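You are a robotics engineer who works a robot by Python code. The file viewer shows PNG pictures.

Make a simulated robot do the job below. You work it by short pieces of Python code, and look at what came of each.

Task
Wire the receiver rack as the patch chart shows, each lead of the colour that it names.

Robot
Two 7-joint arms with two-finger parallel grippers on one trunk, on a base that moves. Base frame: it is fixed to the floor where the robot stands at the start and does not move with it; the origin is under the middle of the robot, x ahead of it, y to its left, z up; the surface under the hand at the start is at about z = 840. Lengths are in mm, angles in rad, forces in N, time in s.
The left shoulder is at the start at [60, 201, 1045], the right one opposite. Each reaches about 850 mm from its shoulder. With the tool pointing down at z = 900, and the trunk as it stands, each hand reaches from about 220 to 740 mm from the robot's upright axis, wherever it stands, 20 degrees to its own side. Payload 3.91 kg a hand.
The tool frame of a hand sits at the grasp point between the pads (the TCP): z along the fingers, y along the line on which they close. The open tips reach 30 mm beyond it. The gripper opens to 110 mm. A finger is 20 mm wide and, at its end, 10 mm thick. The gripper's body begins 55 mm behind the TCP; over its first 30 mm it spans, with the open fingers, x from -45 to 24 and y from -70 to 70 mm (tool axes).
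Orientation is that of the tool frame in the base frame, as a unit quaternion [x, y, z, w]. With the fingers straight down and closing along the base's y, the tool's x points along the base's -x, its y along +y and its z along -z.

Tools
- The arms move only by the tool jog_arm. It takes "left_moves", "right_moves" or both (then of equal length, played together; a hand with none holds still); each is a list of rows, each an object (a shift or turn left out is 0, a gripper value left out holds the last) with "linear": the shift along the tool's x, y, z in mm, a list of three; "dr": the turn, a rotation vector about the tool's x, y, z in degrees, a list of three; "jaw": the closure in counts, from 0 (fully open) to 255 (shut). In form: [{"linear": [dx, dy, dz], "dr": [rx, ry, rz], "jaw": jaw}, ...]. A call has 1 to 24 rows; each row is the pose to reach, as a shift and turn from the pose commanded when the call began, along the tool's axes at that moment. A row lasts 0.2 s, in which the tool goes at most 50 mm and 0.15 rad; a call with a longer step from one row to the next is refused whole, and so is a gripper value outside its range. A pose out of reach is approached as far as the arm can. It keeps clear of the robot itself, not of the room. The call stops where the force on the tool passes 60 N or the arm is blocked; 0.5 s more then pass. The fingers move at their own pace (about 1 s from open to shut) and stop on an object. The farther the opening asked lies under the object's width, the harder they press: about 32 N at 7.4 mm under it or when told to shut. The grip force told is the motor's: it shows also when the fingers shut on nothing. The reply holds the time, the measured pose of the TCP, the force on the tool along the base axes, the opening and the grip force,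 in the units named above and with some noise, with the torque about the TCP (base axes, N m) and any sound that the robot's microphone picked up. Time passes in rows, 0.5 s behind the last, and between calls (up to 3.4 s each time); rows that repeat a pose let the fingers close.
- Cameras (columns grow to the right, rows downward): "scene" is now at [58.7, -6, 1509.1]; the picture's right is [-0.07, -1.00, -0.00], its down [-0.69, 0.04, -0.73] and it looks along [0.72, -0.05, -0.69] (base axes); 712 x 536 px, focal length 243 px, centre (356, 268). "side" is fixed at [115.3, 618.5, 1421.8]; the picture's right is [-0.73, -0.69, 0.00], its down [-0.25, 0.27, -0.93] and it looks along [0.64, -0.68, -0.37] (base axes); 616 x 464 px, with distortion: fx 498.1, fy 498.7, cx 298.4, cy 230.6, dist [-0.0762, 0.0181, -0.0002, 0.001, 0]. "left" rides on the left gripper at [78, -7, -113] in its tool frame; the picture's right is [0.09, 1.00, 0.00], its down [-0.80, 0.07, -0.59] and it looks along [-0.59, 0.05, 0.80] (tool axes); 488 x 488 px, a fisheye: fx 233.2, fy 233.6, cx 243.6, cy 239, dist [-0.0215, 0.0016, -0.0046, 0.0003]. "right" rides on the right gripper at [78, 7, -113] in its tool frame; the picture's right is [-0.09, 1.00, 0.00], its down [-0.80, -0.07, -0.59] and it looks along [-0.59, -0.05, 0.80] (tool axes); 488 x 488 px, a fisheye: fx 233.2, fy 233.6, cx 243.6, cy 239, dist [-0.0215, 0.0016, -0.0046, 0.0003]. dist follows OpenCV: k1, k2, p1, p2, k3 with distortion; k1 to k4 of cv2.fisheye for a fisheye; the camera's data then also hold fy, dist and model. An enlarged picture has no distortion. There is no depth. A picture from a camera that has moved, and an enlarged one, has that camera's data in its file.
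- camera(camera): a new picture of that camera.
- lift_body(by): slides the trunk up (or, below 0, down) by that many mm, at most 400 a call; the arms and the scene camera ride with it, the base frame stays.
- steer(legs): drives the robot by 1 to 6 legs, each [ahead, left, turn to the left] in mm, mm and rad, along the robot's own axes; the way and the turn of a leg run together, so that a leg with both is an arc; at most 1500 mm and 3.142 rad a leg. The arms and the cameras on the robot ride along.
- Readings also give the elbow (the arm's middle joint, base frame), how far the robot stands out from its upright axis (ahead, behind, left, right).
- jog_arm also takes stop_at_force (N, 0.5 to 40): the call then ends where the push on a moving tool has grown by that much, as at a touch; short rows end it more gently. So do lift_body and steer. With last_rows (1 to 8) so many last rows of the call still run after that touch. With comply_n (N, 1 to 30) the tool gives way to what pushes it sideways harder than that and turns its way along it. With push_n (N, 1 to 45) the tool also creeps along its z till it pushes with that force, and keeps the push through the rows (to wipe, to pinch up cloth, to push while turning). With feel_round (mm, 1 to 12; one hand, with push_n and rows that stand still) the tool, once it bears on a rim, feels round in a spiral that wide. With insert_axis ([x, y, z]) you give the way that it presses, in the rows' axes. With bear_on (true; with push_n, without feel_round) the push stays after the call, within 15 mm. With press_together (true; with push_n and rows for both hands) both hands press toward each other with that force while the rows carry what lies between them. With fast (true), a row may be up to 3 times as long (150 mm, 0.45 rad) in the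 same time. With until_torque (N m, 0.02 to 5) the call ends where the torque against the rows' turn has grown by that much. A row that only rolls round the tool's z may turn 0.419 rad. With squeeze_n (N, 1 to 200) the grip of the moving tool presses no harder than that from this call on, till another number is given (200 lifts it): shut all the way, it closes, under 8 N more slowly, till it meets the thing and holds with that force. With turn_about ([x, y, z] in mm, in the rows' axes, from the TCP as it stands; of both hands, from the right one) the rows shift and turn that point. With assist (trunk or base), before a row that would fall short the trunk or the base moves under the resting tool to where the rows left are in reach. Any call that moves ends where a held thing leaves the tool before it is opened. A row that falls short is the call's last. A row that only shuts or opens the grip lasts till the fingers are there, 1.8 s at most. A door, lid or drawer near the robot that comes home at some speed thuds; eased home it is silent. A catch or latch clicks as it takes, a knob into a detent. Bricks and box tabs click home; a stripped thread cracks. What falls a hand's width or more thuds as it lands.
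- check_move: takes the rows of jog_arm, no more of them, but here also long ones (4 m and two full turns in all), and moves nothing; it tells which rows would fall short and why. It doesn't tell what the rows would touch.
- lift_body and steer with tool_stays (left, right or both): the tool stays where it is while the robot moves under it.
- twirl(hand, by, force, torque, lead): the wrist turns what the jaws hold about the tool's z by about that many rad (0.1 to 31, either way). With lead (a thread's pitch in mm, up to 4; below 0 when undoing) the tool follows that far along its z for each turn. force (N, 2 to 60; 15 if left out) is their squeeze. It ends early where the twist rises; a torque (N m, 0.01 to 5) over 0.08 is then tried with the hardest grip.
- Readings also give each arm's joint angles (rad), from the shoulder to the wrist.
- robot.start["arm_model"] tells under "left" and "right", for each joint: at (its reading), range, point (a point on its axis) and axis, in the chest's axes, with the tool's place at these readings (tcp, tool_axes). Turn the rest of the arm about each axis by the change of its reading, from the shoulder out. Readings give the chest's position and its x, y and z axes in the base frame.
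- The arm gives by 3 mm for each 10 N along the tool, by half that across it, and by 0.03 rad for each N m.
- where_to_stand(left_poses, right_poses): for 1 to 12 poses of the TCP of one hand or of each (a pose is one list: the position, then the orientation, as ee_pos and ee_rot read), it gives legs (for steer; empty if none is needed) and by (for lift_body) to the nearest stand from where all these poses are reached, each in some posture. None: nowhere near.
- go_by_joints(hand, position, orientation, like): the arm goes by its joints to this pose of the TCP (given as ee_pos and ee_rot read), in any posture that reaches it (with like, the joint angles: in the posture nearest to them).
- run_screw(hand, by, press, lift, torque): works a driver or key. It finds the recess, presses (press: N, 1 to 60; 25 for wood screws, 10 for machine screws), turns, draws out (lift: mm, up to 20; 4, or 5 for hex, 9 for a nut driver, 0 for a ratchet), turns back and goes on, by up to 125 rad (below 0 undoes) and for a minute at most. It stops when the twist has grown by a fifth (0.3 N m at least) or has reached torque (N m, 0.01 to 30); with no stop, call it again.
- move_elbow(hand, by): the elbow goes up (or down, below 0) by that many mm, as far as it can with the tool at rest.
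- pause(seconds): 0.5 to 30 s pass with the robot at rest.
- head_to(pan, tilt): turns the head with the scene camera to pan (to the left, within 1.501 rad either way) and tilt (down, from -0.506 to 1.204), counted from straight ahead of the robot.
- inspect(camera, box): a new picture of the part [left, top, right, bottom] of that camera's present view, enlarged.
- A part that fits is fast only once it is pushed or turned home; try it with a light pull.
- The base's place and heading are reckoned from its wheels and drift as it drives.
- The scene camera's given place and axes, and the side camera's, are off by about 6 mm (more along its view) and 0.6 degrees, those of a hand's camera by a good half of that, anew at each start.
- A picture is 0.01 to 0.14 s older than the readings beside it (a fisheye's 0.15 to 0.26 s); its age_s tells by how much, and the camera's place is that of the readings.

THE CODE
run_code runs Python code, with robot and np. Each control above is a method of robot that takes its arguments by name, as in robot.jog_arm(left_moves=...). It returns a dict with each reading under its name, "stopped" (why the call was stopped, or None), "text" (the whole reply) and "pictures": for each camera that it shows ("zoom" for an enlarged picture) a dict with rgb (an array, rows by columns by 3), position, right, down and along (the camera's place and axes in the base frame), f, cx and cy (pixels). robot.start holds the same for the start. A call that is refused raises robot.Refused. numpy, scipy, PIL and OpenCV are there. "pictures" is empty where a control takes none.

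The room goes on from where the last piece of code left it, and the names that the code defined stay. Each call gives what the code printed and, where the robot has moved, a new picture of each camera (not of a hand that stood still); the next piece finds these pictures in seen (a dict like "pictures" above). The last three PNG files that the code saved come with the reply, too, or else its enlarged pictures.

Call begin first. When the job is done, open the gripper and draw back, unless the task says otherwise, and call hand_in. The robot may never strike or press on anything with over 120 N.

Request:
begin()

```text
The code runs in /workdir/runs/start0.
clock: 0.0
left_ee_pos: [364.0, 100.7, 1278.2]
left_ee_rot: [0.0, 1.0, 0.0, 0.0]
left_force: [-0.1, -0.5, 0.0]
left_moment: [0.0, -0.01, 0.03]
left_grip_width: 110.1
left_gripper_force: 0.0
left_joint angles: [-0.623, 0.243, 0.079, 1.171, -0.305, 1.944, 0.621]
left_elbow: [126.0, 270.5, 1370.5]
right_ee_pos: [393.0, -207.9, 1291.9]
right_ee_rot: [0.0, 1.0, -0.001, 0.001]
right_force: [-0.9, -0.6, -0.4]
right_moment: [0.02, 0.0, 0.04]
right_grip_width: 110.1
right_gripper_force: 0.1
right_joint angles: [-0.36, 0.199, 0.082, 1.061, -0.37, 2.011, 0.304]
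right_elbow: [122.7, -294.7, 1364.3]
trunk travel left (down, up): [-489.0, 101.0]
robot x, y, heading: [-3.2, -0.7, 0.006]
stands out: [442.0, 287.0, 349.0, 367.0]
chest position: [1.4, -0.2, 1045.3]
chest axes: [[1.0, 0.0, -0.0014], [0.0, 1.0, 0.0002], [0.0014, -0.0002, 1.0]]
head pan, tilt: [-0.065, 0.757]
at 0 s; pictures: scene, right, left, side
```

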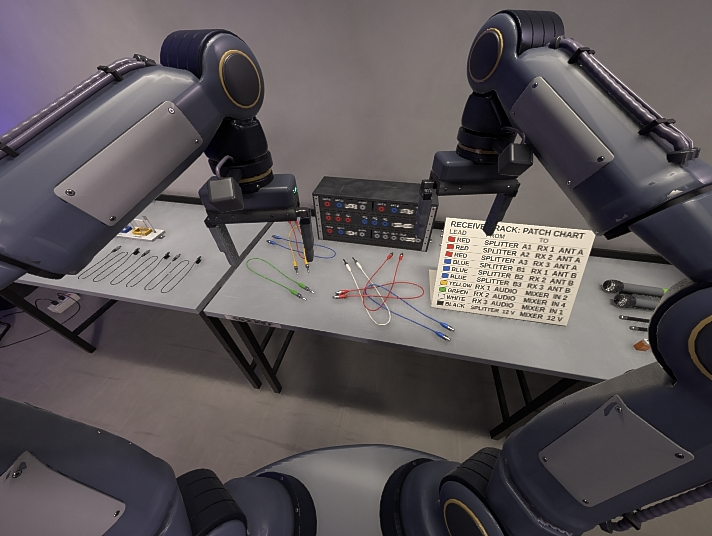

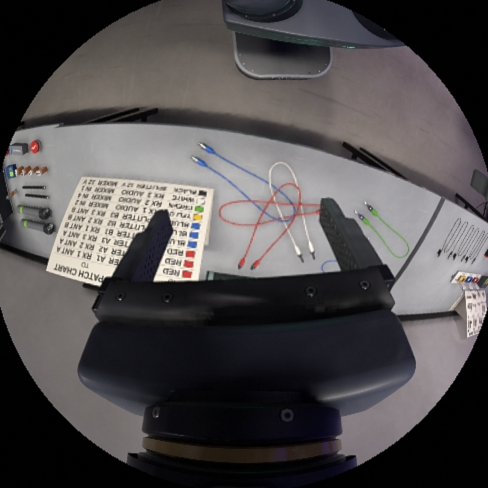

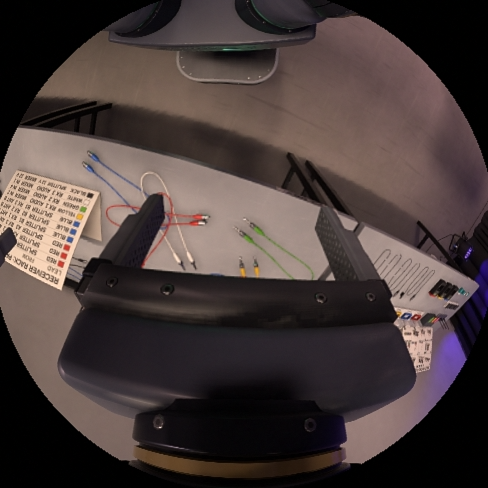

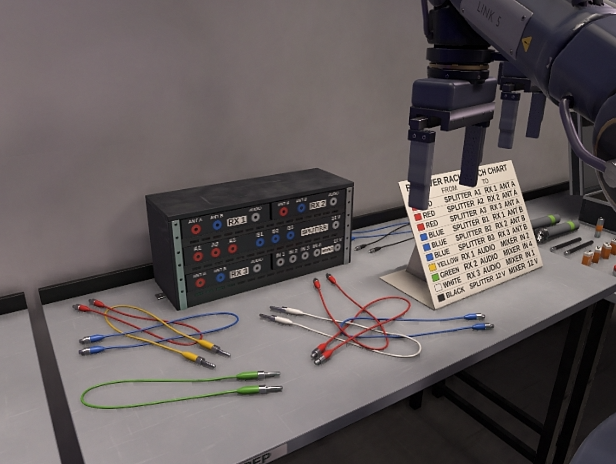

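```python
from PIL import Image
def save(p,name):
    Image.fromarray(np.asarray(p['rgb']).astype(np.uint8)).save(name)
r=robot.inspect(camera='scene',box=[425,205,605,335]); save(r['pictures']['zoom'],'a.png')
r=robot.inspect(camera='side',box=[135,155,365,320]); save(r['pictures']['zoom'],'b.png')
r=robot.inspect(camera='scene',box=[230,165,470,350]); save(r['pictures']['zoom'],'c.png')
print({k:v for k,v in r['pictures']['zoom'].items() if k!='rgb'}, r['pictures']['zoom']['rgb'].shape)
print(robot.start.keys()); print(robot.start['arm_model'])
```

```text
{'position': array([  58.7,   -6. , 1509.1]), 'right': array([-6.540e-02, -9.979e-01, -1.000e-04]), 'down': array([-0.6862,  0.045 , -0.726 ]), 'along': array([ 0.7245, -0.0474, -0.6877]), 'f': 703.9, 'cx': 373.4, 'cy': 298.4, 'age_s': 0.1} (536, 712, 3)
dict_keys(['stopped', 'text', 'clock', 'left_ee_pos', 'left_ee_rot', 'left_force', 'left_moment', 'left_grip_width', 'left_gripper_force', 'left_joint angles', 'left_elbow', 'right_ee_pos', 'right_ee_rot', 'right_force', 'right_moment', 'right_grip_width', 'right_gripper_force', 'right_joint angles', 'right_elbow', 'trunk travel left (down, up)', 'robot x, y, heading', 'stands out', 'chest position', 'chest axes', 'head pan, tilt', 'pictures', 'arm_model'])
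{'left': {'at': [-0.62343, 0.24225, 0.07906, 1.17146, -0.30561, 1.94342, 0.62151], 'range': [[-2.25147, 2.25147], [-1.46608, 2.05949], [-2.56563, 2.56563], [0.03491, 2.6529], [-2.86234, 2.86234], [-2.00713, 2.00713], [-3.00197, 3.00197]], 'point': [[58.8, 146.4, -150.9], [58.6, 201.6, 0.3], [78.2, 222.1, 97.6], [124.0, 269.8, 324.8], [199.5, 215.7, 361.4], [360.0, 100.8, 439.0], [360.2, 100.7, 369.0]], 'axis': [[-0.0013, 0.3431, 0.9393], [0.5842, 0.7626, -0.2778], [-0.1934, -0.2016, -0.9602], [0.6446, 0.7117, -0.2793], [-0.7567, 0.5416, -0.3661], [0.5818, 0.8133, 0.0007], [-0.0022, 0.0007, 1.0]], 'slides': [False, False, False, False, False, False, False], 'tcp': [360.5, 100.6, 234.0], 'tool_axes': [[-1.0, -0.0005, -0.0022], [-0.0005, 1.0, -0.0007], [0.0022, -0.0007, -1.0]]}, 'right': {'at': [-0.36024, 0.19949, 0.08203, 1.06029, -0.36949, 2.0101, 0.30456], 'range': [[-2.25147, 2.25147], [-1.46608, 2.05949], [-2.56563, 2.56563], [0.03491, 2.6529], [-2.86234, 2.86234], [-2.00713, 2.00713], [-3.00197, 3.00197]], 'point': [[58.8, -146.0, -150.8], [58.6, -201.2, 0.3], [77.3, -228.6, 96.2], [120.8, -292.5, 319.8], [207.0, -265.4, 362.4], [389.9, -207.6, 452.9], [390.1, -207.7, 382.9]], 'axis': [[0.0013, 0.3427, -0.9395], [-0.3529, 0.8792, 0.3202], [0.1842, -0.2703, 0.945], [-0.427, 0.844, 0.3246], [0.8625, 0.2722, 0.4267], [-0.3, 0.9539, -0.0021], [0.0022, -0.0015, -1.0]], 'slides': [False, False, False, False, False, False, False], 'tcp': [390.4, -207.9, 247.9], 'tool_axes': [[-1.0, -0.0002, -0.0022], [-0.0002, 1.0, -0.0015], [0.0022, -0.0015, -1.0]]}}
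at 0 s; pictures: a.png, b.png, c.png
```

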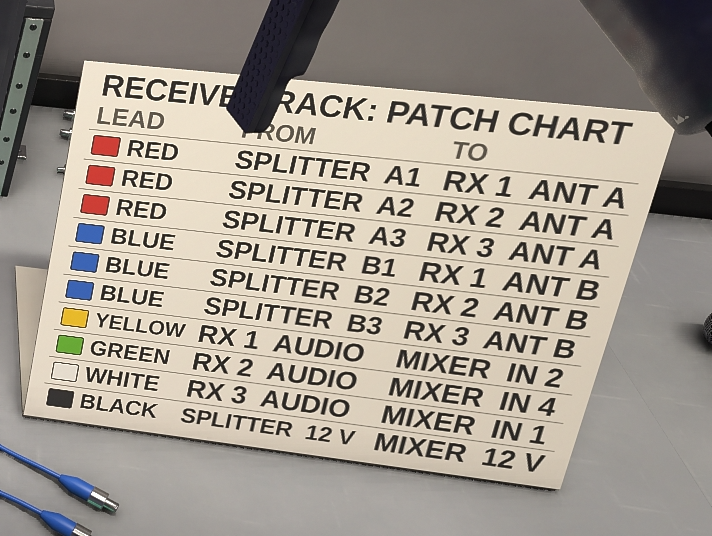

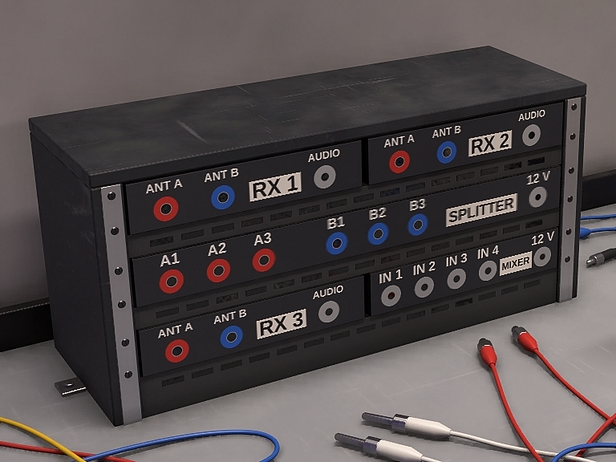

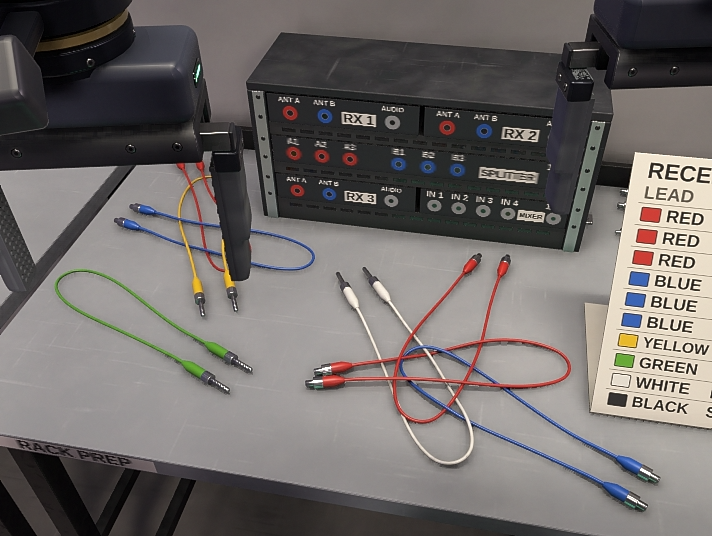

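```python
r=robot.inspect(camera='side',box=[335,195,455,285]); save(r['pictures']['zoom'],'a.png')
r=robot.inspect(camera='side',box=[60,280,300,430]); save(r['pictures']['zoom'],'b.png')
r=robot.inspect(camera='side',box=[250,260,510,390]); save(r['pictures']['zoom'],'c.png')
for k,p in robot.start['pictures'].items(): print(k,{k:v for k,v in p.items() if k!='rgb'})
```

```text
scene {'position': array([  58.7,   -6. , 1509.1]), 'right': array([-6.540e-02, -9.979e-01, -1.000e-04]), 'down': array([-0.6862,  0.045 , -0.726 ]), 'along': array([ 0.7245, -0.0474, -0.6877]), 'f': 243.0, 'cx': 356.0, 'cy': 268.0, 'age_s': 0.1}
right {'position': array([ 314.6, -201.5, 1405. ]), 'right': array([ 0.0883,  0.9961, -0.0023]), 'down': array([ 0.8009, -0.0697,  0.5947]), 'along': array([ 0.5923, -0.0544, -0.8039]), 'f': 233.2, 'cx': 243.6, 'cy': 239.0, 'fy': 233.6, 'dist': array([-0.0215,  0.0016, -0.0046,  0.0003]), 'model': 'fisheye', 'age_s': 0.19}
left {'position': array([ 284.7,   92.8, 1390.3]), 'right': array([-8.830e-02,  9.961e-01, -6.000e-04]), 'down': array([0.8017, 0.0714, 0.5934]), 'along': array([ 0.5912,  0.0519, -0.8048]), 'f': 233.2, 'cx': 243.6, 'cy': 239.0, 'fy': 233.6, 'dist': array([-0.0215,  0.0016, -0.0046,  0.0003]), 'model': 'fisheye', 'age_s': 0.174}
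side {'position': array([ 115.3,  618.5, 1421.8]), 'right': array([-0.7268, -0.6869,  0.    ]), 'down': array([-0.253 ,  0.2677, -0.9297]), 'along': array([ 0.6386, -0.6757, -0.3683]), 'f': 498.1, 'cx': 298.4, 'cy': 230.6, 'fy': 498.7, 'dist': array([-0.0762,  0.0181, -0.0002,  0.001 ,  0.    ]), 'model': 'radial', 'age_s': 0.098}
at 0 s; pictures: a.png, b.png, c.png
```

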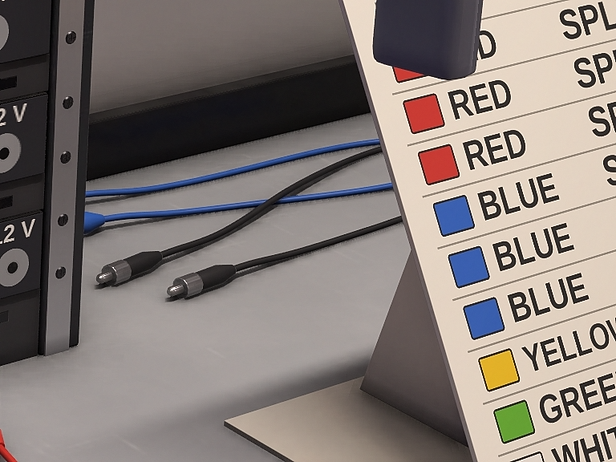

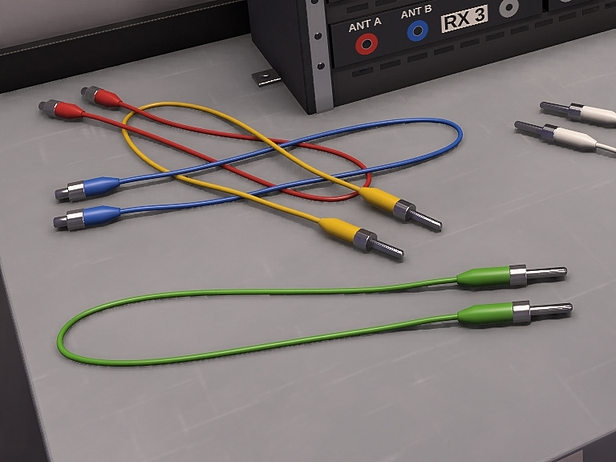

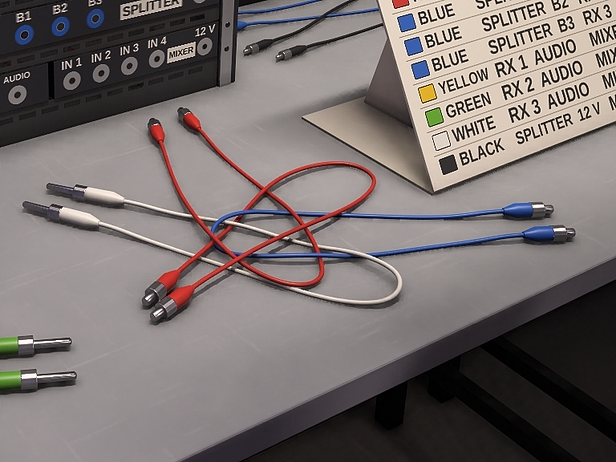

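```python
import cv2, time
from scipy.spatial.transform import Rotation as Rot
np.set_printoptions(precision=2,suppress=True,linewidth=160)
def camR(p): 
    M=np.array([p['right'],p['down'],p['along']],float).T
    U,_,Vt=np.linalg.svd(M); return U@Vt
def Kof(p): return np.array([[p['f'],0,p['cx']],[0,p.get('fy',p['f']),p['cy']],[0,0,1]],float)
def ray(p,u,v):
    K=Kof(p); m=p.get('model')
    pt=np.array([[[u,v]]],float)
    if m=='fisheye': x,y=cv2.fisheye.undistortPoints(pt,K,np.array(p['dist'],float))[0,0]
    elif m=='radial': x,y=cv2.undistortPoints(pt,K,np.array(p['dist'],float))[0,0]
    else: x,y=(u-K[0,2])/K[0,0],(v-K[1,2])/K[1,1]
    d=camR(p)@np.array([x,y,1.]); return np.array(p['position'],float),d/np.linalg.norm(d)
def proj(p,X):
    X=np.atleast_2d(np.array(X,float)); c=(X-np.array(p['position']))@camR(p); K=Kof(p); m=p.get('model')
    if m=='fisheye':
        r=np.hypot(c[:,0],c[:,1]); th=np.arctan2(r,c[:,2]); k=p['dist']
        td=th*(1+k[0]*th**2+k[1]*th**4+k[2]*th**6+k[3]*th**8)
        o=np.c_[c[:,0]/np.maximum(r,1e-9)*td*K[0,0]+K[0,2],c[:,1]/np.maximum(r,1e-9)*td*K[1,1]+K[1,2]]
    elif m=='radial': o=cv2.projectPoints(c,np.zeros(3),np.zeros(3),K,np.array(p['dist'],float))[0][:,0]
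    else: o=np.c_[c[:,0]/c[:,2]*K[0,0]+K[0,2],c[:,1]/c[:,2]*K[1,1]+K[1,2]]
    return o if len(o)>1 else o[0]
def onz(p,u,v,z):
    o,d=ray(p,u,v); return o+d*(z-o[2])/d[2]
def onplane(p,u,v,P,n):
    o,d=ray(p,u,v); return o+d*np.dot(P-o,n)/np.dot(d,n)
def tri(rays):
    A=np.zeros((3,3));b=np.zeros(3)
    for o,d in rays:
        M=np.eye(3)-np.outer(d,d);A+=M;b+=M@o
    X=np.linalg.solve(A,b)
    return X,[float(np.linalg.norm(np.cross(X-o,d))) for o,d in rays]
def zoom(cam,box,name=None):
    p=robot.inspect(camera=cam,box=[int(round(b)) for b in box])['pictures']['zoom']
    if name: save(p,name)
    return p
zs=zoom('side',[135,155,365,320]); zc=zoom('scene',[230,165,470,350])
S={'1A':((166,209),(290,113)),'1B':((223,198),(325,117)),'1AU':((325,177),(392,122)),'2A':((399,162),(446,127)),'2B':((447,152),(484,131)),
'A1':((171,282),(294,153)),'A2':((218,271),(321,156)),'A3':((263,260),(350,159)),'B1':((337,243),(398,164)),'B2':((378,234),(428,167)),'B3':((417,225),(458,170)),
'3A':((177,351),(297,191)),'3B':((231,337),(329,194)),'3AU':((329,311),(390,201)),'I1':((391,296),(434,206)),'I2':((424,287),(459,208)),'I3':((456,279),(483,211)),'I4':((488,271),(507,214)),'M12':((542,257),(553,218))}
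S0={}
for k,(a,b) in S.items():
    X,e=tri([ray(zs,*a),ray(zc,*b)]); S0[k]=X; print(k,X,np.round(e,1))
zb=zoom('side',[60,280,300,430]); 
for a,b in [((566,272),(252,371)),((571,308),(229,391))]:
    print(tri([ray(zb,*a),ray(zc,*b)]))
```

```text
1A [ 948.97   51.79 1030.16] [4.6 4.6]
1B [ 937.03    3.74 1029.15] [4.8 4.8]
1AU [ 913.28  -86.73 1030.38] [3.8 3.8]
2A [ 894.94 -157.79 1030.39] [3.6 3.6]
2B [ 882.66 -206.98 1030.  ] [4. 4.]
A1 [950.97  51.29 965.18] [4.5 4.5]
A2 [938.84  12.35 966.12] [4.5 4.5]
A3 [930.04 -28.91 965.34] [4.8 4.8]
B1 [910.35 -96.07 966.42] [4.5 4.5]
B2 [ 901.9  -137.81  964.94] [4.4 4.4]
B3 [ 893.54 -179.24  963.68] [4.4 4.4]
3A [948.93  51.77 901.6 ] [5.5 5.5]
3B [937.82   3.75 901.21] [5.1 5.1]
3AU [911.72 -85.81 902.97] [5.2 5.2]
I1 [ 897.96 -149.58  900.56] [4.9 4.9]
I2 [ 890.83 -185.56  900.07] [4.6 4.6]
I3 [ 881.4  -219.35  900.  ] [4.7 4.7]
I4 [ 870.26 -252.29  901.09] [4.5 4.5]
M12 [ 856.71 -316.6   900.03] [3.8 3.8]
(array([640.61, 106.64, 849.61]), [5.133300622888262, 5.1333006228882905])
(array([609.93, 132.15, 850.26]), [4.964211443556688, 4.964211443556945])
at 0 s; pictures: 008_zoom.png, 009_zoom.png, 010_zoom.png
```

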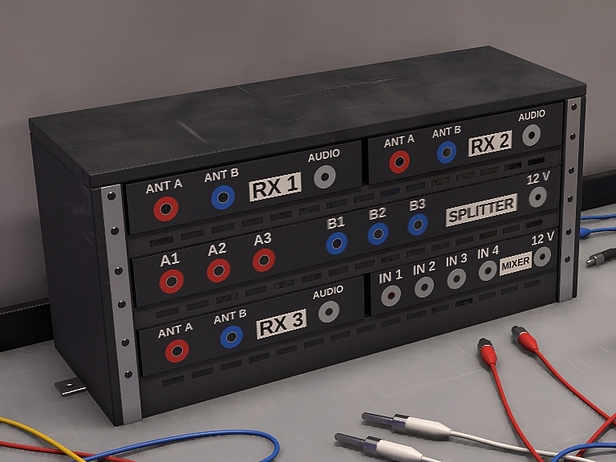

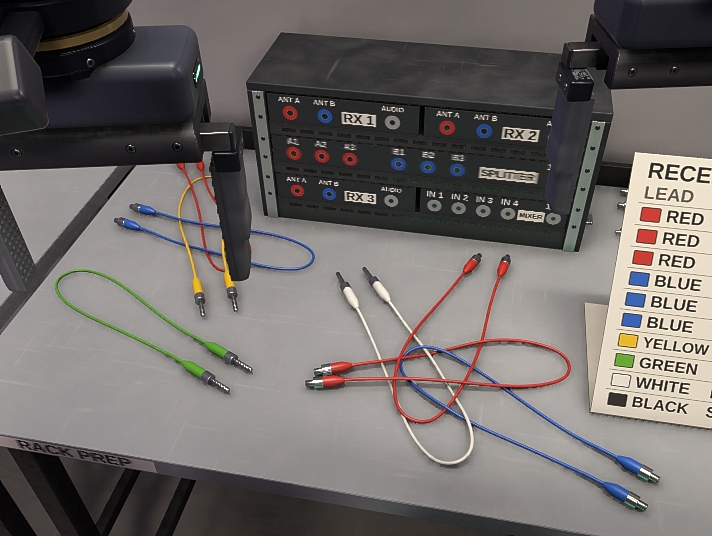

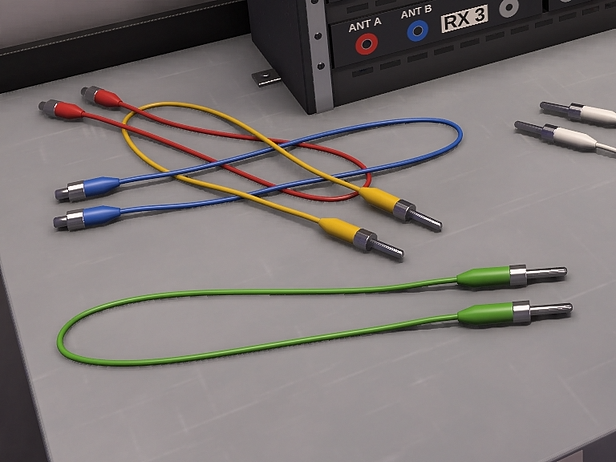

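```python
P=robot.start['pictures']
def topview(p,z=842,x0=350,x1=1250,y0=-900,y1=500,s=1.0,name=None):
    xs=np.arange(x1,x0,-1/s); ys=np.arange(y1,y0,-1/s)
    X,Y=np.meshgrid(xs,ys,indexing='ij')
    pts=np.c_[X.ravel(),Y.ravel(),np.full(X.size,z)]
    uv=proj(p,pts).reshape(X.shape+(2,)).astype(np.float32)
    im=cv2.remap(np.asarray(p['rgb']).astype(np.uint8),uv[...,0],uv[...,1],cv2.INTER_CUBIC)
    im=np.ascontiguousarray(im)
    st=100 if (x1-x0)>400 else 50
    for x in range(int(np.ceil(x0/st)*st),int(x1),st):
        r=int((x1-x)*s); cv2.line(im,(0,r),(12,r),(255,255,0),1); cv2.putText(im,str(x),(14,r+4),0,0.4,(255,255,0),1)
        for y in range(int(np.ceil(y0/st)*st),int(y1),st):
            cv2.drawMarker(im,(int((y1-y)*s),r),(255,255,0),cv2.MARKER_CROSS,5,1)
    for y in range(int(np.ceil(y0/st)*st),int(y1),st):
        c=int((y1-y)*s); cv2.putText(im,str(y),(c-12,12),0,0.4,(255,255,0),1)
    if name: Image.fromarray(im).save(name)
    return im
z1=zoom('scene',[180,130,660,420])
topview(z1,name='a.png',s=0.8);topview(P['side'],name='b.png',s=0.8);topview(P['right'],name='c.png',s=0.8);
```

```text
at 0 s; pictures: a.png, b.png, c.png
```

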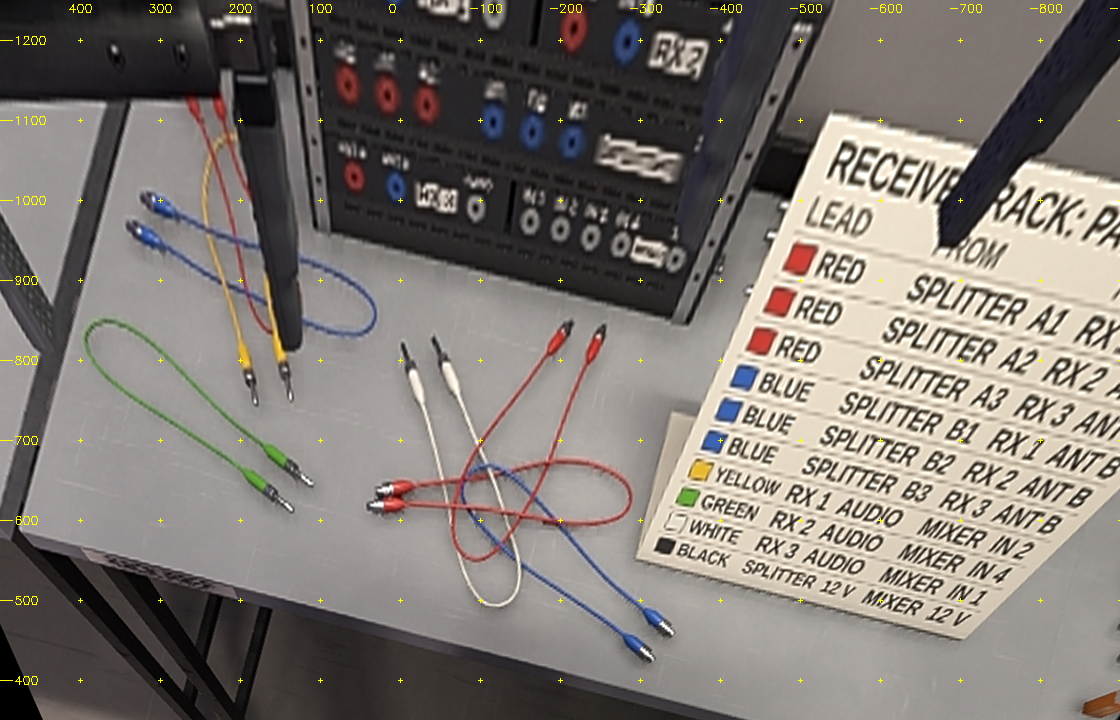

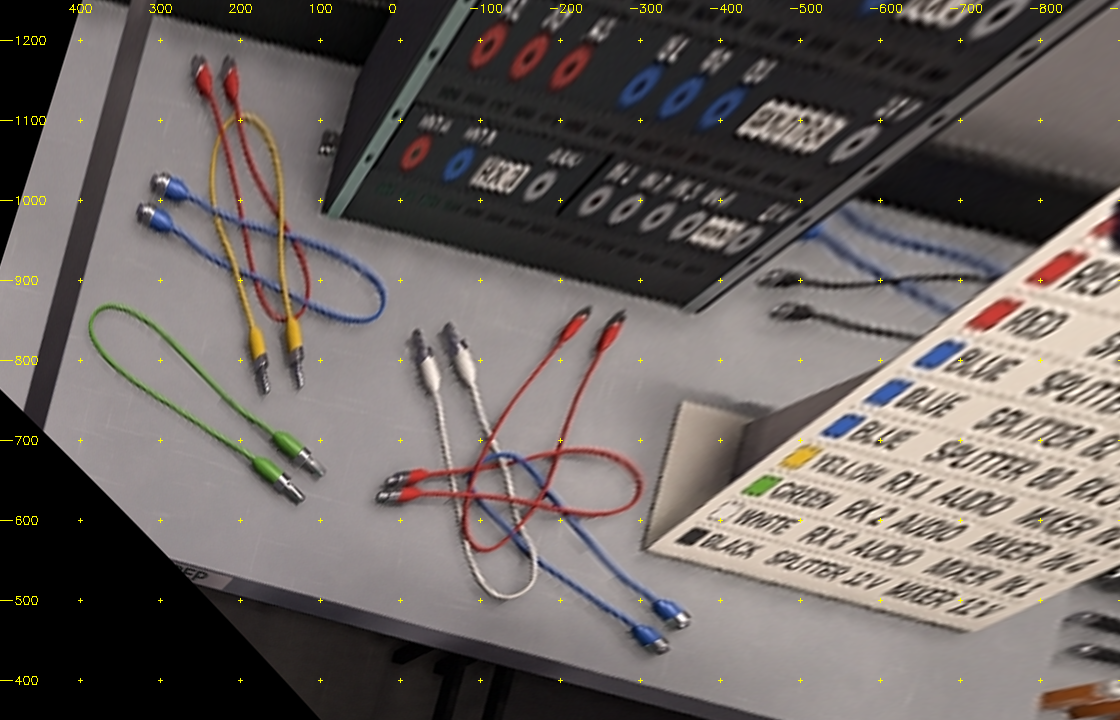

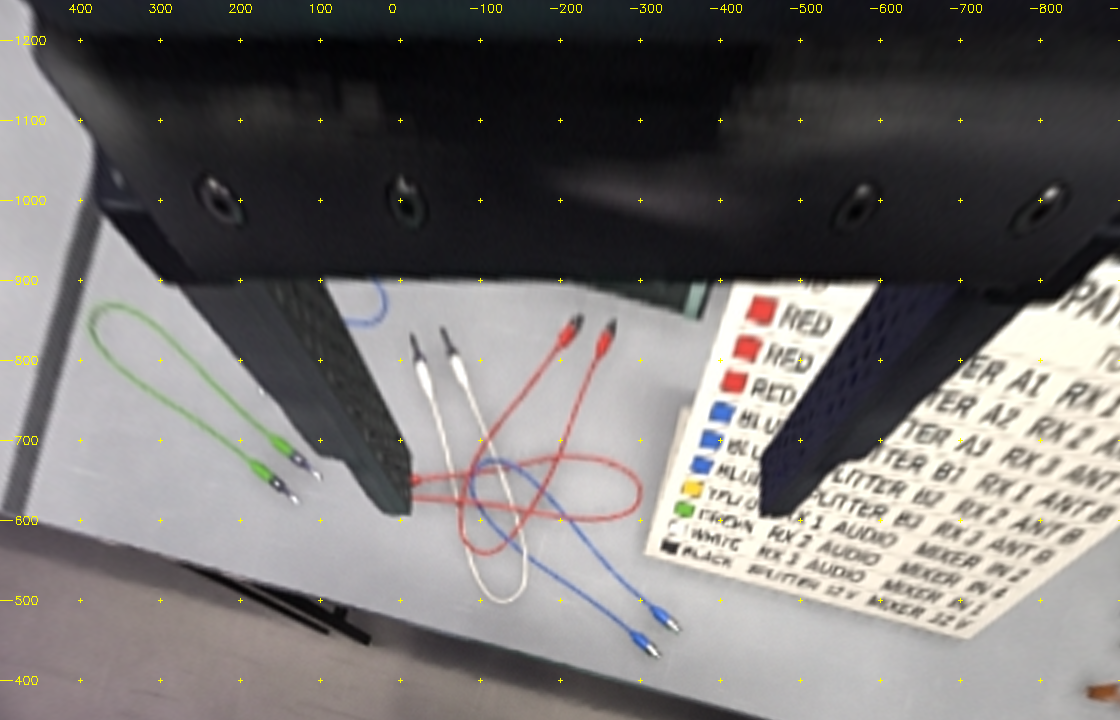

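```python
# chart corners
for a,b in [((399,182),(447,217)),((511,160),(596,232)),((436,309),(434,306)),((543,266),(567,326))]:
    print(tri([ray(P['side'],*a),ray(P['scene'],*b)]))
# body
for a,b in [((180,75),(243,76)),((278,78),(330,72))]:
    print('base',tri([ray(P['left'],*a),ray(P['right'],*b)]))
zoom('left',[90,0,340,110],'a.png'); zoom('right',[190,0,440,110],'b.png');zoom('scene',[150,280,600,536],'c.png');
```

```text
(array([ 696.42, -330.57, 1107.07]), [2.0884896034870257, 2.088489603487052])
(array([ 595.22, -735.01, 1104.83]), [3.588329102662314, 3.5883291026622937])
(array([ 558.42, -307.1 ,  841.53]), [2.410776117250865, 2.410776117250918])
(array([ 453.51, -707.7 ,  841.97]), [3.7778778804655415, 3.777877880465648])
base (array([ 223.4 , -199.91,  294.8 ]), [14.853808375440156, 14.85380837544018])
base (array([195.27, 255.48, 154.85]), [7.316411961066409, 7.316411961066389])
at 0 s; pictures: a.png, b.png, c.png
```

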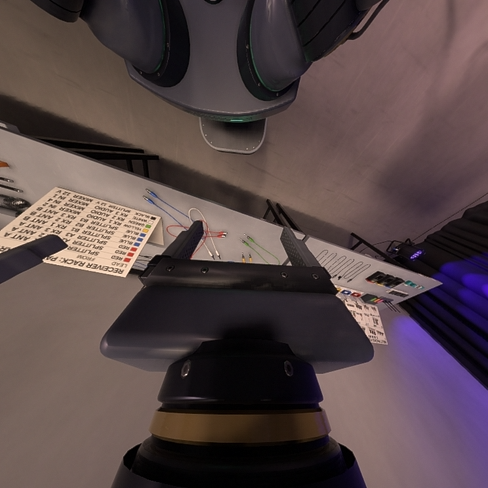

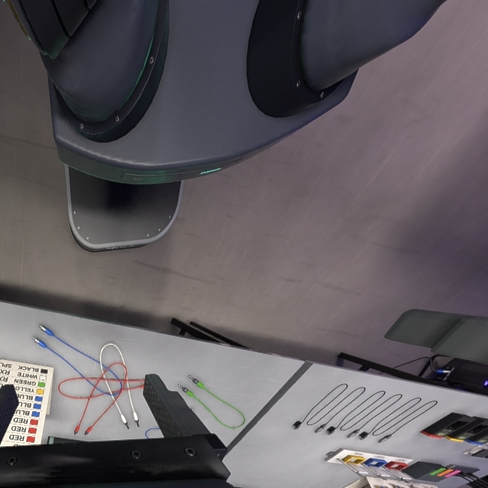

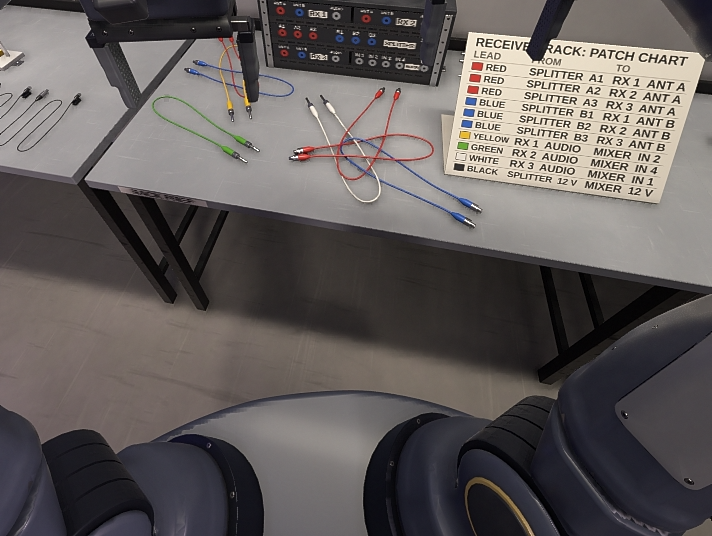

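```python
pa=zoom('left',[200,15,280,95],'a.png'); pb=zoom('right',[250,10,330,90],'b.png')
LAST=dict(robot.start)
def upd(r):
    global LAST
    for k,v in r.items():
        if k!='pictures': LAST[k]=v
    return r
def pose(h):
    return np.array(LAST[h+'_ee_pos'],float),Rot.from_quat(LAST[h+'_ee_rot']).as_matrix()
def st(h):
    p,R=pose(h)
    return f"{h} p={p} z={R[:,2]} y={R[:,1]} F={np.array(LAST[h+'_force'])} w={LAST[h+'_grip_width']} gf={LAST[h+'_gripper_force']} q={np.array(LAST[h+'_joint angles'])} el={np.array(LAST[h+'_elbow'])} stop={LAST.get('stopped')}"
def toolR(head,tilt,roll=0):
    # head: heading (deg) of the lean; tilt from vertical (deg); roll about the heading axis
    R0=np.array([[-1,0,0],[0,1,0],[0,0,-1.]])
    return (Rot.from_euler('z',head,degrees=True)*Rot.from_euler('x',roll,degrees=True)*Rot.from_euler('y',-tilt,degrees=True)).as_matrix()@R0
print(toolR(0,45), toolR(0,45,-20))
r=robot.check_move(left_moves=[{'linear':[0,0,10]}]); print(r.keys()); print(r['text'])
```

```text
[[-0.71  0.    0.71]
 [ 0.    1.    0.  ]
 [-0.71  0.   -0.71]] [[-0.71  0.    0.71]
 [-0.24  0.94 -0.24]
 [-0.66 -0.34 -0.66]]
dict_keys(['stopped', 'text', 'every row is in reach', 'pictures'])
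every row is in reach
at 0 s; pictures: scene, side, a.png, b.png
```

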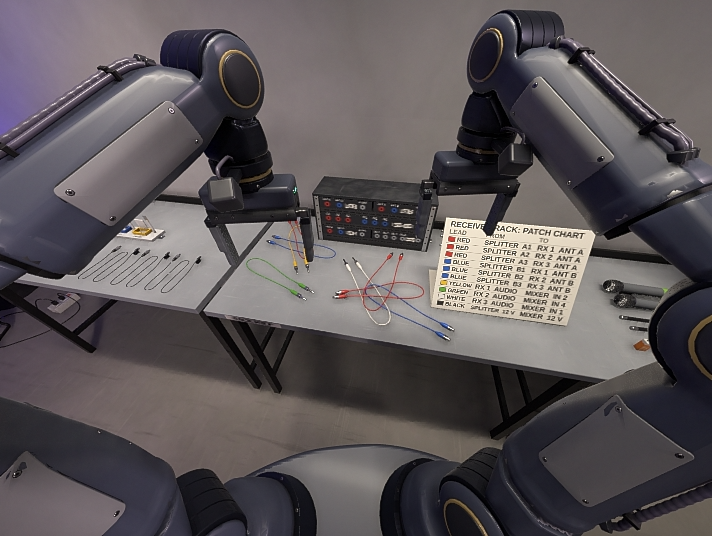

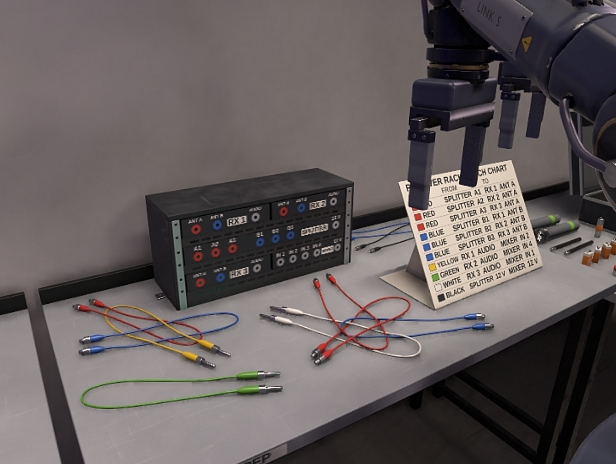

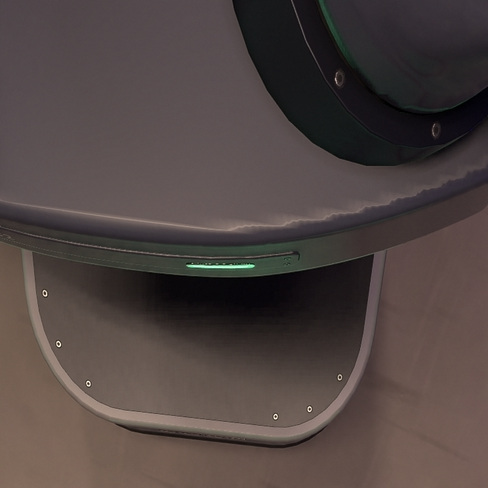

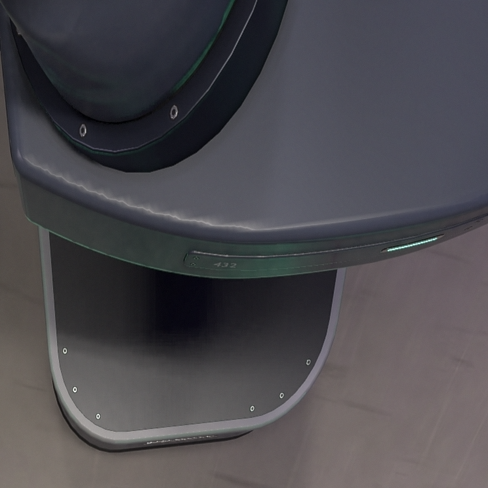

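```python
for a,b in [((221,266),(412,244)),((275,416),(252,408)),((88,383),(98,416))]:
    print(tri([ray(pa,*a),ray(pb,*b)]))
print(onz(pb,255,279,800),onz(pb,28,222,800),onz(pb,235,232,850),onz(pb,15,165,850))
```

```text
(array([185.01,  59.45, 845.11]), [3.7406782021215843, 3.740678202121621])
(array([219.59, 108.92, 277.97]), [4.973954506489186, 4.973954506489172])
(array([ 206.99, -154.52,  278.58]), [4.495646603665485, 4.4956466036654215])
[186.45 -42.29 800.  ] [ 140.26 -224.21  800.  ] [172.66 -72.91 850.  ] [ 129.03 -227.66  850.  ]
at 0 s; pictures: none, as the robot has not moved
```

```python
th=-0.245; U=np.array([np.cos(th),np.sin(th),0]); V=np.array([-np.sin(th),np.cos(th),0]); Z=np.array([0,0,1.])
def W(u,v,z): return u*U+v*V+z*Z
def uvz(X): X=np.array(X); return np.array([X@U,X@V,X@Z]).T
t=W(195,90,0); print(t)
r=upd(robot.steer(legs=[[0,0,th-0.006],[198,91,0]])); print(r['text'])
```

```text
[211.01  40.01   0.  ]
clock: 2.9
left_ee_pos: [590.7, 49.4, 1278.7]
left_ee_rot: [0.122, 0.993, 0.0, -0.002]
left_force: [-0.1, 0.0, 0.2]
left_moment: [0.0, 0.0, 0.03]
left_grip_width: 110.1
left_gripper_force: 0.1
left_joint angles: [-0.623, 0.244, 0.079, 1.169, -0.305, 1.944, 0.621]
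left_elbow: [400.6, 270.6, 1371.9]
right_ee_pos: [544.4, -257.3, 1291.8]
right_ee_rot: [0.121, 0.993, -0.001, -0.001]
right_force: [0.3, -0.6, 0.0]
right_moment: [-0.03, 0.01, 0.0]
right_grip_width: 110.1
right_gripper_force: 0.1
right_joint angles: [-0.36, 0.201, 0.082, 1.058, -0.368, 2.012, 0.304]
right_elbow: [259.4, -273.2, 1366.0]
trunk travel left (down, up): [-489.0, 101.0]
robot x, y, heading: [213.0, 39.5, -0.244]
stands out: [443.0, 287.0, 349.0, 367.0]
chest position: [213.7, 39.9, 1045.6]
chest axes: [[0.9702, -0.2422, -0.0018], [0.2422, 0.9702, 0.0001], [0.0017, -0.0005, 1.0]]
head pan, tilt: [-0.065, 0.757]
at 3 s; pictures: scene, right, left, side
```

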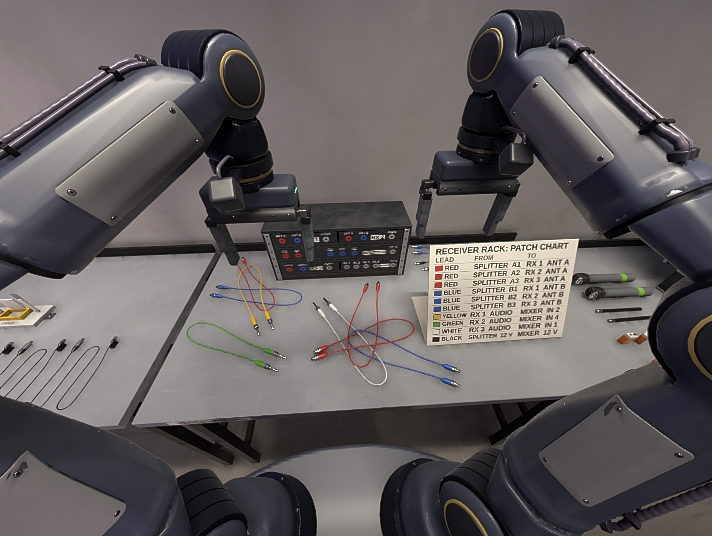

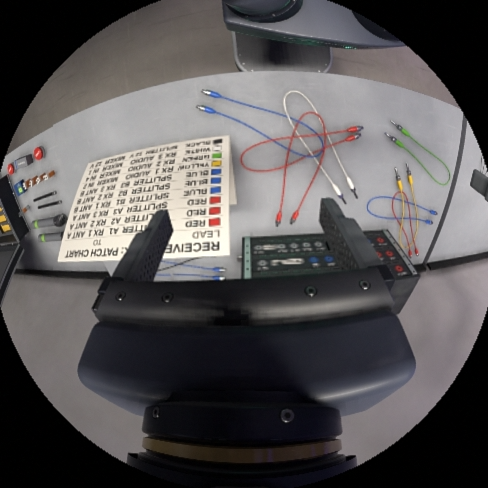

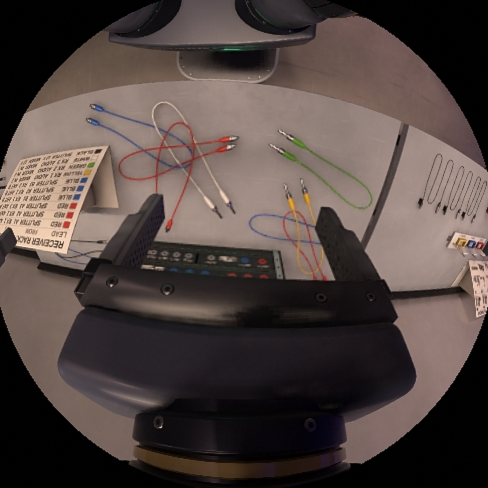

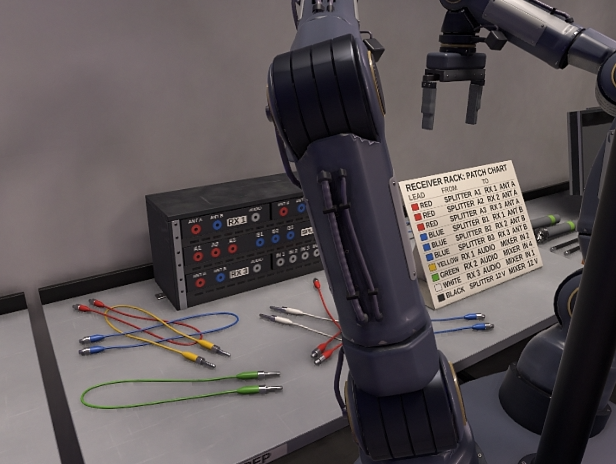

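```python
TW=np.array([U,V,Z])  # base -> rack frame
def cv_(p):
    q=dict(p)
    for k in ('position','right','down','along'): q[k]=TW@np.array(p[k],float)
    return q
def zoom(cam,box,name=None):
    p=cv_(robot.inspect(camera=cam,box=[int(round(b)) for b in box])['pictures']['zoom'])
    if name: save(p,name)
    return p
def shot(cam,name=None):
    p=cv_(robot.camera(camera=cam)['pictures'][cam])
    if name: save(p,name)
    return p
def pose(h):
    return TW@np.array(LAST[h+'_ee_pos'],float),TW@Rot.from_quat(LAST[h+'_ee_rot']).as_matrix()
def force(h): return TW@np.array(LAST[h+'_force'],float)
def st(h):
    p,R=pose(h)
    return f"{h} p={p} z={R[:,2]} y={R[:,1]} F={force(h)} w={LAST[h+'_grip_width']} gf={LAST[h+'_gripper_force']} q={np.array(LAST[h+'_joint angles'])} el={TW@np.array(LAST[h+'_elbow'])} stop={LAST.get('stopped')}"
def rows_to(h,wps,step=35,astep=6.5,jaw=None):
    p0,R0=pose(h); rows=[]; pa_,Ra=p0,R0
    for p,R in wps:
        p=pa_ if p is None else np.array(p,float); R=Ra if R is None else R
        rv=Rot.from_matrix(Ra.T@R).as_rotvec()
        n=int(max(1,np.ceil(np.linalg.norm(p-pa_)/step),np.ceil(np.degrees(np.linalg.norm(rv))/astep)))
        for i in range(1,n+1):
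            pi=pa_+(p-pa_)*i/n; Ri=Ra@Rot.from_rotvec(rv*i/n).as_matrix()
            rows.append((pi,Ri))
        pa_,Ra=p,R
    return rows
def rel(h,rows,jaw=None):
    p0,R0=pose(h); out=[]
    for pi,Ri in rows:
        d={'linear':[float(x) for x in R0.T@(pi-p0)],'dr':[float(x) for x in Rot.from_matrix(R0.T@Ri).as_rotvec(degrees=True)]}
        if jaw is not None: d['jaw']=int(jaw)
        out.append(d)
    return out
def check(h,wps):
    rows=rows_to(h,wps,step=150,astep=25)
    return robot.check_move(**{h+'_moves':rel(h,rows[:24])})['text']
def path(h,wps,step=35,astep=6.5,jaw=None,hold=0,**kw):
    rows=rows_to(h,wps,step,astep); rows+= [rows[-1]]*hold
    while rows:
        ch,rows=rows[:22],rows[22:]
        r=upd(robot.jog_arm(**{h+'_moves':rel(h,ch,jaw)},**kw))
        if r['stopped']: print('STOPPED',r['stopped']); break
        e=np.linalg.norm(pose(h)[0]-ch[-1][0])
        if e>8: print('SHORT by',e, r['text'][:300]); break
    return r
def move(h,p=None,R=None,**kw): return path(h,[(p,R)],**kw)
def jawc(w): return int(round(np.clip(255*(1-w/110.),0,255)))
def grip(h,w,**kw): return upd(robot.jog_arm(**{h+'_moves':[{'jaw':jawc(w)}]},**kw))
print(st('right'))
print(check('right',[([790,-280,1260],toolR(0,10))]))
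move('right',[790,-280,1260],toolR(0,10)); print(st('right'))
pr=shot('right')
topview(zoom('right',[110,130,370,300]),x0=750,x1=1200,y0=-750,y1=-100,s=1.6,name='a.png');
```

```text
right p=[ 590.55 -117.57 1291.8 ] z=[-0. -0. -1.] y=[-0.  1. -0.] F=[ 0.44 -0.51  0.  ] w=110.1 gf=0.1 q=[-0.36  0.2   0.08  1.06 -0.37  2.01  0.3 ] el=[ 317.92 -202.12 1366.  ] stop=None
right hand would fall short: row 2 (row 2: joint 6 at its end (1 is at the shoulder); short by 41.0 mm and 0.017 rad; the last pose is in reach with the trunk moved by 50.0 mm; with assist the robot looks for a place from which the rows are in reach)
SHORT by 45.82410625178788 clock: 5.5
left_ee_pos: [589.5, 49.7, 1278.6]
left_ee_rot: [0.122, 0.993, 0.0, -0.002]
left_force: [0.3, 0.3, -0.2]
left_moment: [-0.04, 0.01, 0.0]
left_grip_width: 110.1
left_gripper_force: 0.0
left_joint angles: [-0.625, 0.243, 0.079, 1.171, -0.305, 1.944, 0.623]
left_elbow: [397.9, 271.5, 1371.4]
right p=[ 753.47 -253.   1266.  ] z=[ 0.15 -0.   -0.99] y=[ 0.01  1.   -0.  ] F=[-0.95  0.07 -0.1 ] w=110.1 gf=0.1 q=[-0.1   0.68 -0.43  0.27 -0.05  2.   -0.25] el=[ 468.02 -176.24 1298.9 ] stop=None
at 6 s; pictures: scene, right, side, a.png
```

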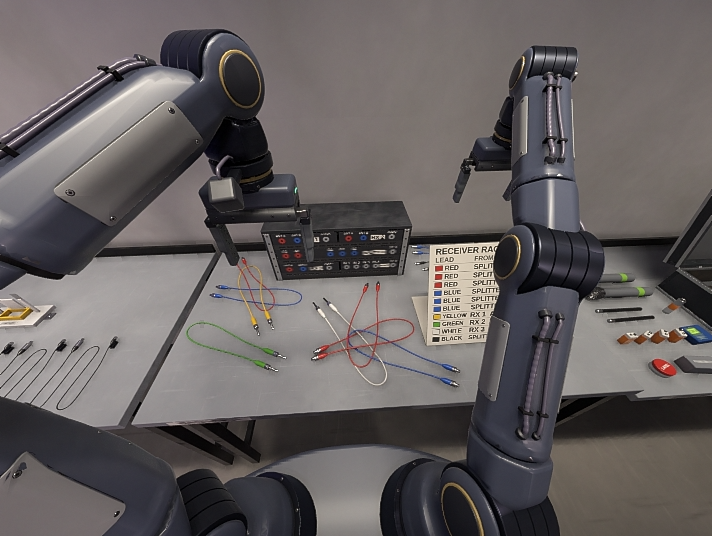

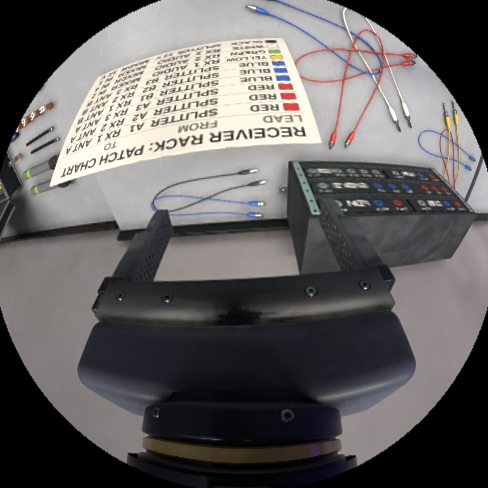

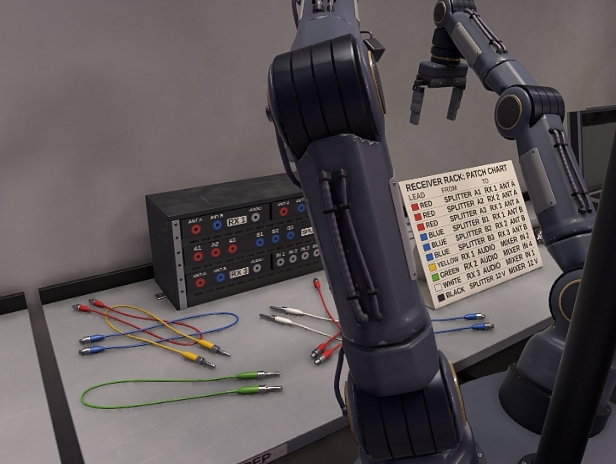

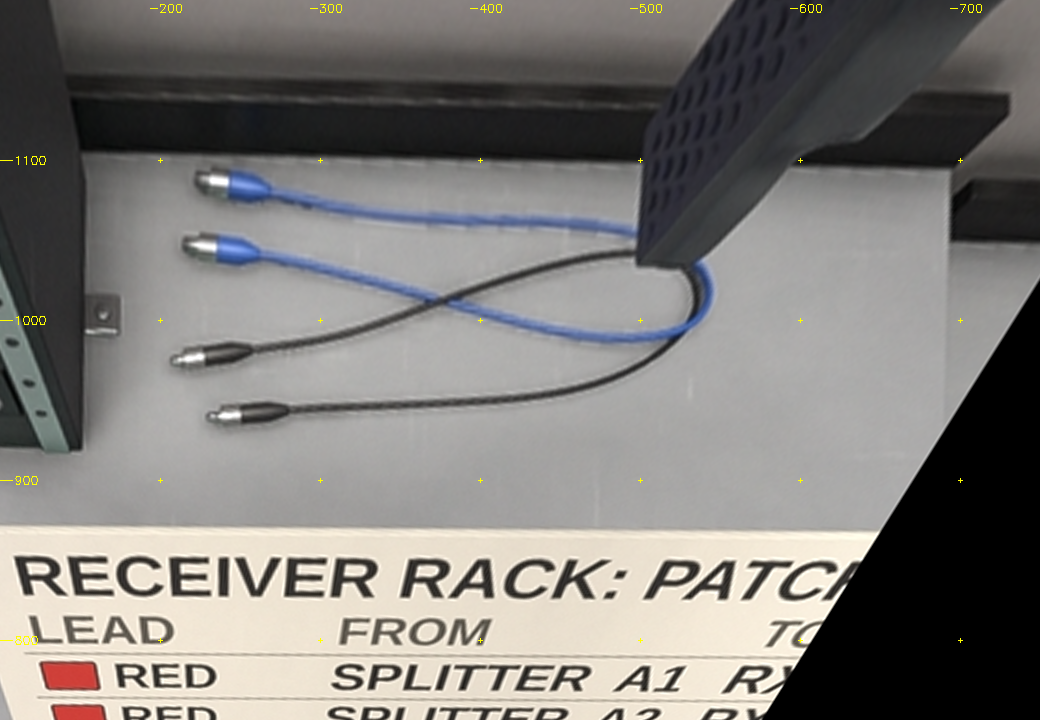

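```python
AM=robot.start['arm_model']
def chest():
    return TW@np.array(LAST['chest position']),TW@np.array(LAST['chest axes']).T
def fk(h,q,ch=None):
    m=AM[h]; R=np.eye(3); t=np.zeros(3); pts=[]
    for i in range(7):
        a=np.array(m['axis'][i]);a=a/np.linalg.norm(a); p=np.array(m['point'][i])
        pts.append(R@p+t)
        Ri=Rot.from_rotvec(a*(q[i]-m['at'][i])).as_matrix()
        t=R@(p-Ri@p)+t; R=R@Ri
    c,C=ch if ch is not None else chest()
    return C@(R@np.array(m['tcp'])+t)+c, C@R@np.array(m['tool_axes']).T, np.array([C@p+c for p in pts])
print(fk('right',LAST['right_joint angles'])[:2],pose('right'))
print(check('right',[([620,-120,1250],toolR(0,20)),([700,20,1080],toolR(0,40))]))
path('right',[([620,-120,1250],toolR(0,20))]); print(st('right'))
print(check('left',[([600,420,1200],toolR(0,20))]))
move('left',[600,420,1200],toolR(0,20)); print(st('left'))
```

```text
(array([ 750.98, -251.73, 1266.7 ]), array([[-0.99,  0.01,  0.15],
       [ 0.01,  1.  , -0.  ],
       [-0.15, -0.  , -0.99]])) (array([ 753.47, -253.  , 1266.  ]), array([[-0.99,  0.01,  0.15],
       [ 0.01,  1.  , -0.  ],
       [-0.15, -0.  , -0.99]]))
every row is in reach
right p=[ 620.48 -121.01 1247.4 ] z=[ 0.34 -0.   -0.94] y=[-0.  1. -0.] F=[ 0.49 -0.7   1.  ] w=110.1 gf=0.1 q=[-0.78  0.03 -0.39  1.43 -0.44  1.48  0.33] el=[ 262.53 -222.16 1365.3 ] stop=None
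every row is in reach
left p=[ 598.84  419.48 1197.4 ] z=[ 0.35 -0.   -0.94] y=[-0.  1. -0.] F=[ 0.68  0.17 -0.6 ] w=110.1 gf=0.1 q=[-0.27 -0.12 -0.24  1.58 -0.38  1.32 -0.01] el=[ 216.75  417.34 1358.8 ] stop=None
at 10 s; pictures: scene, right, left, side
```

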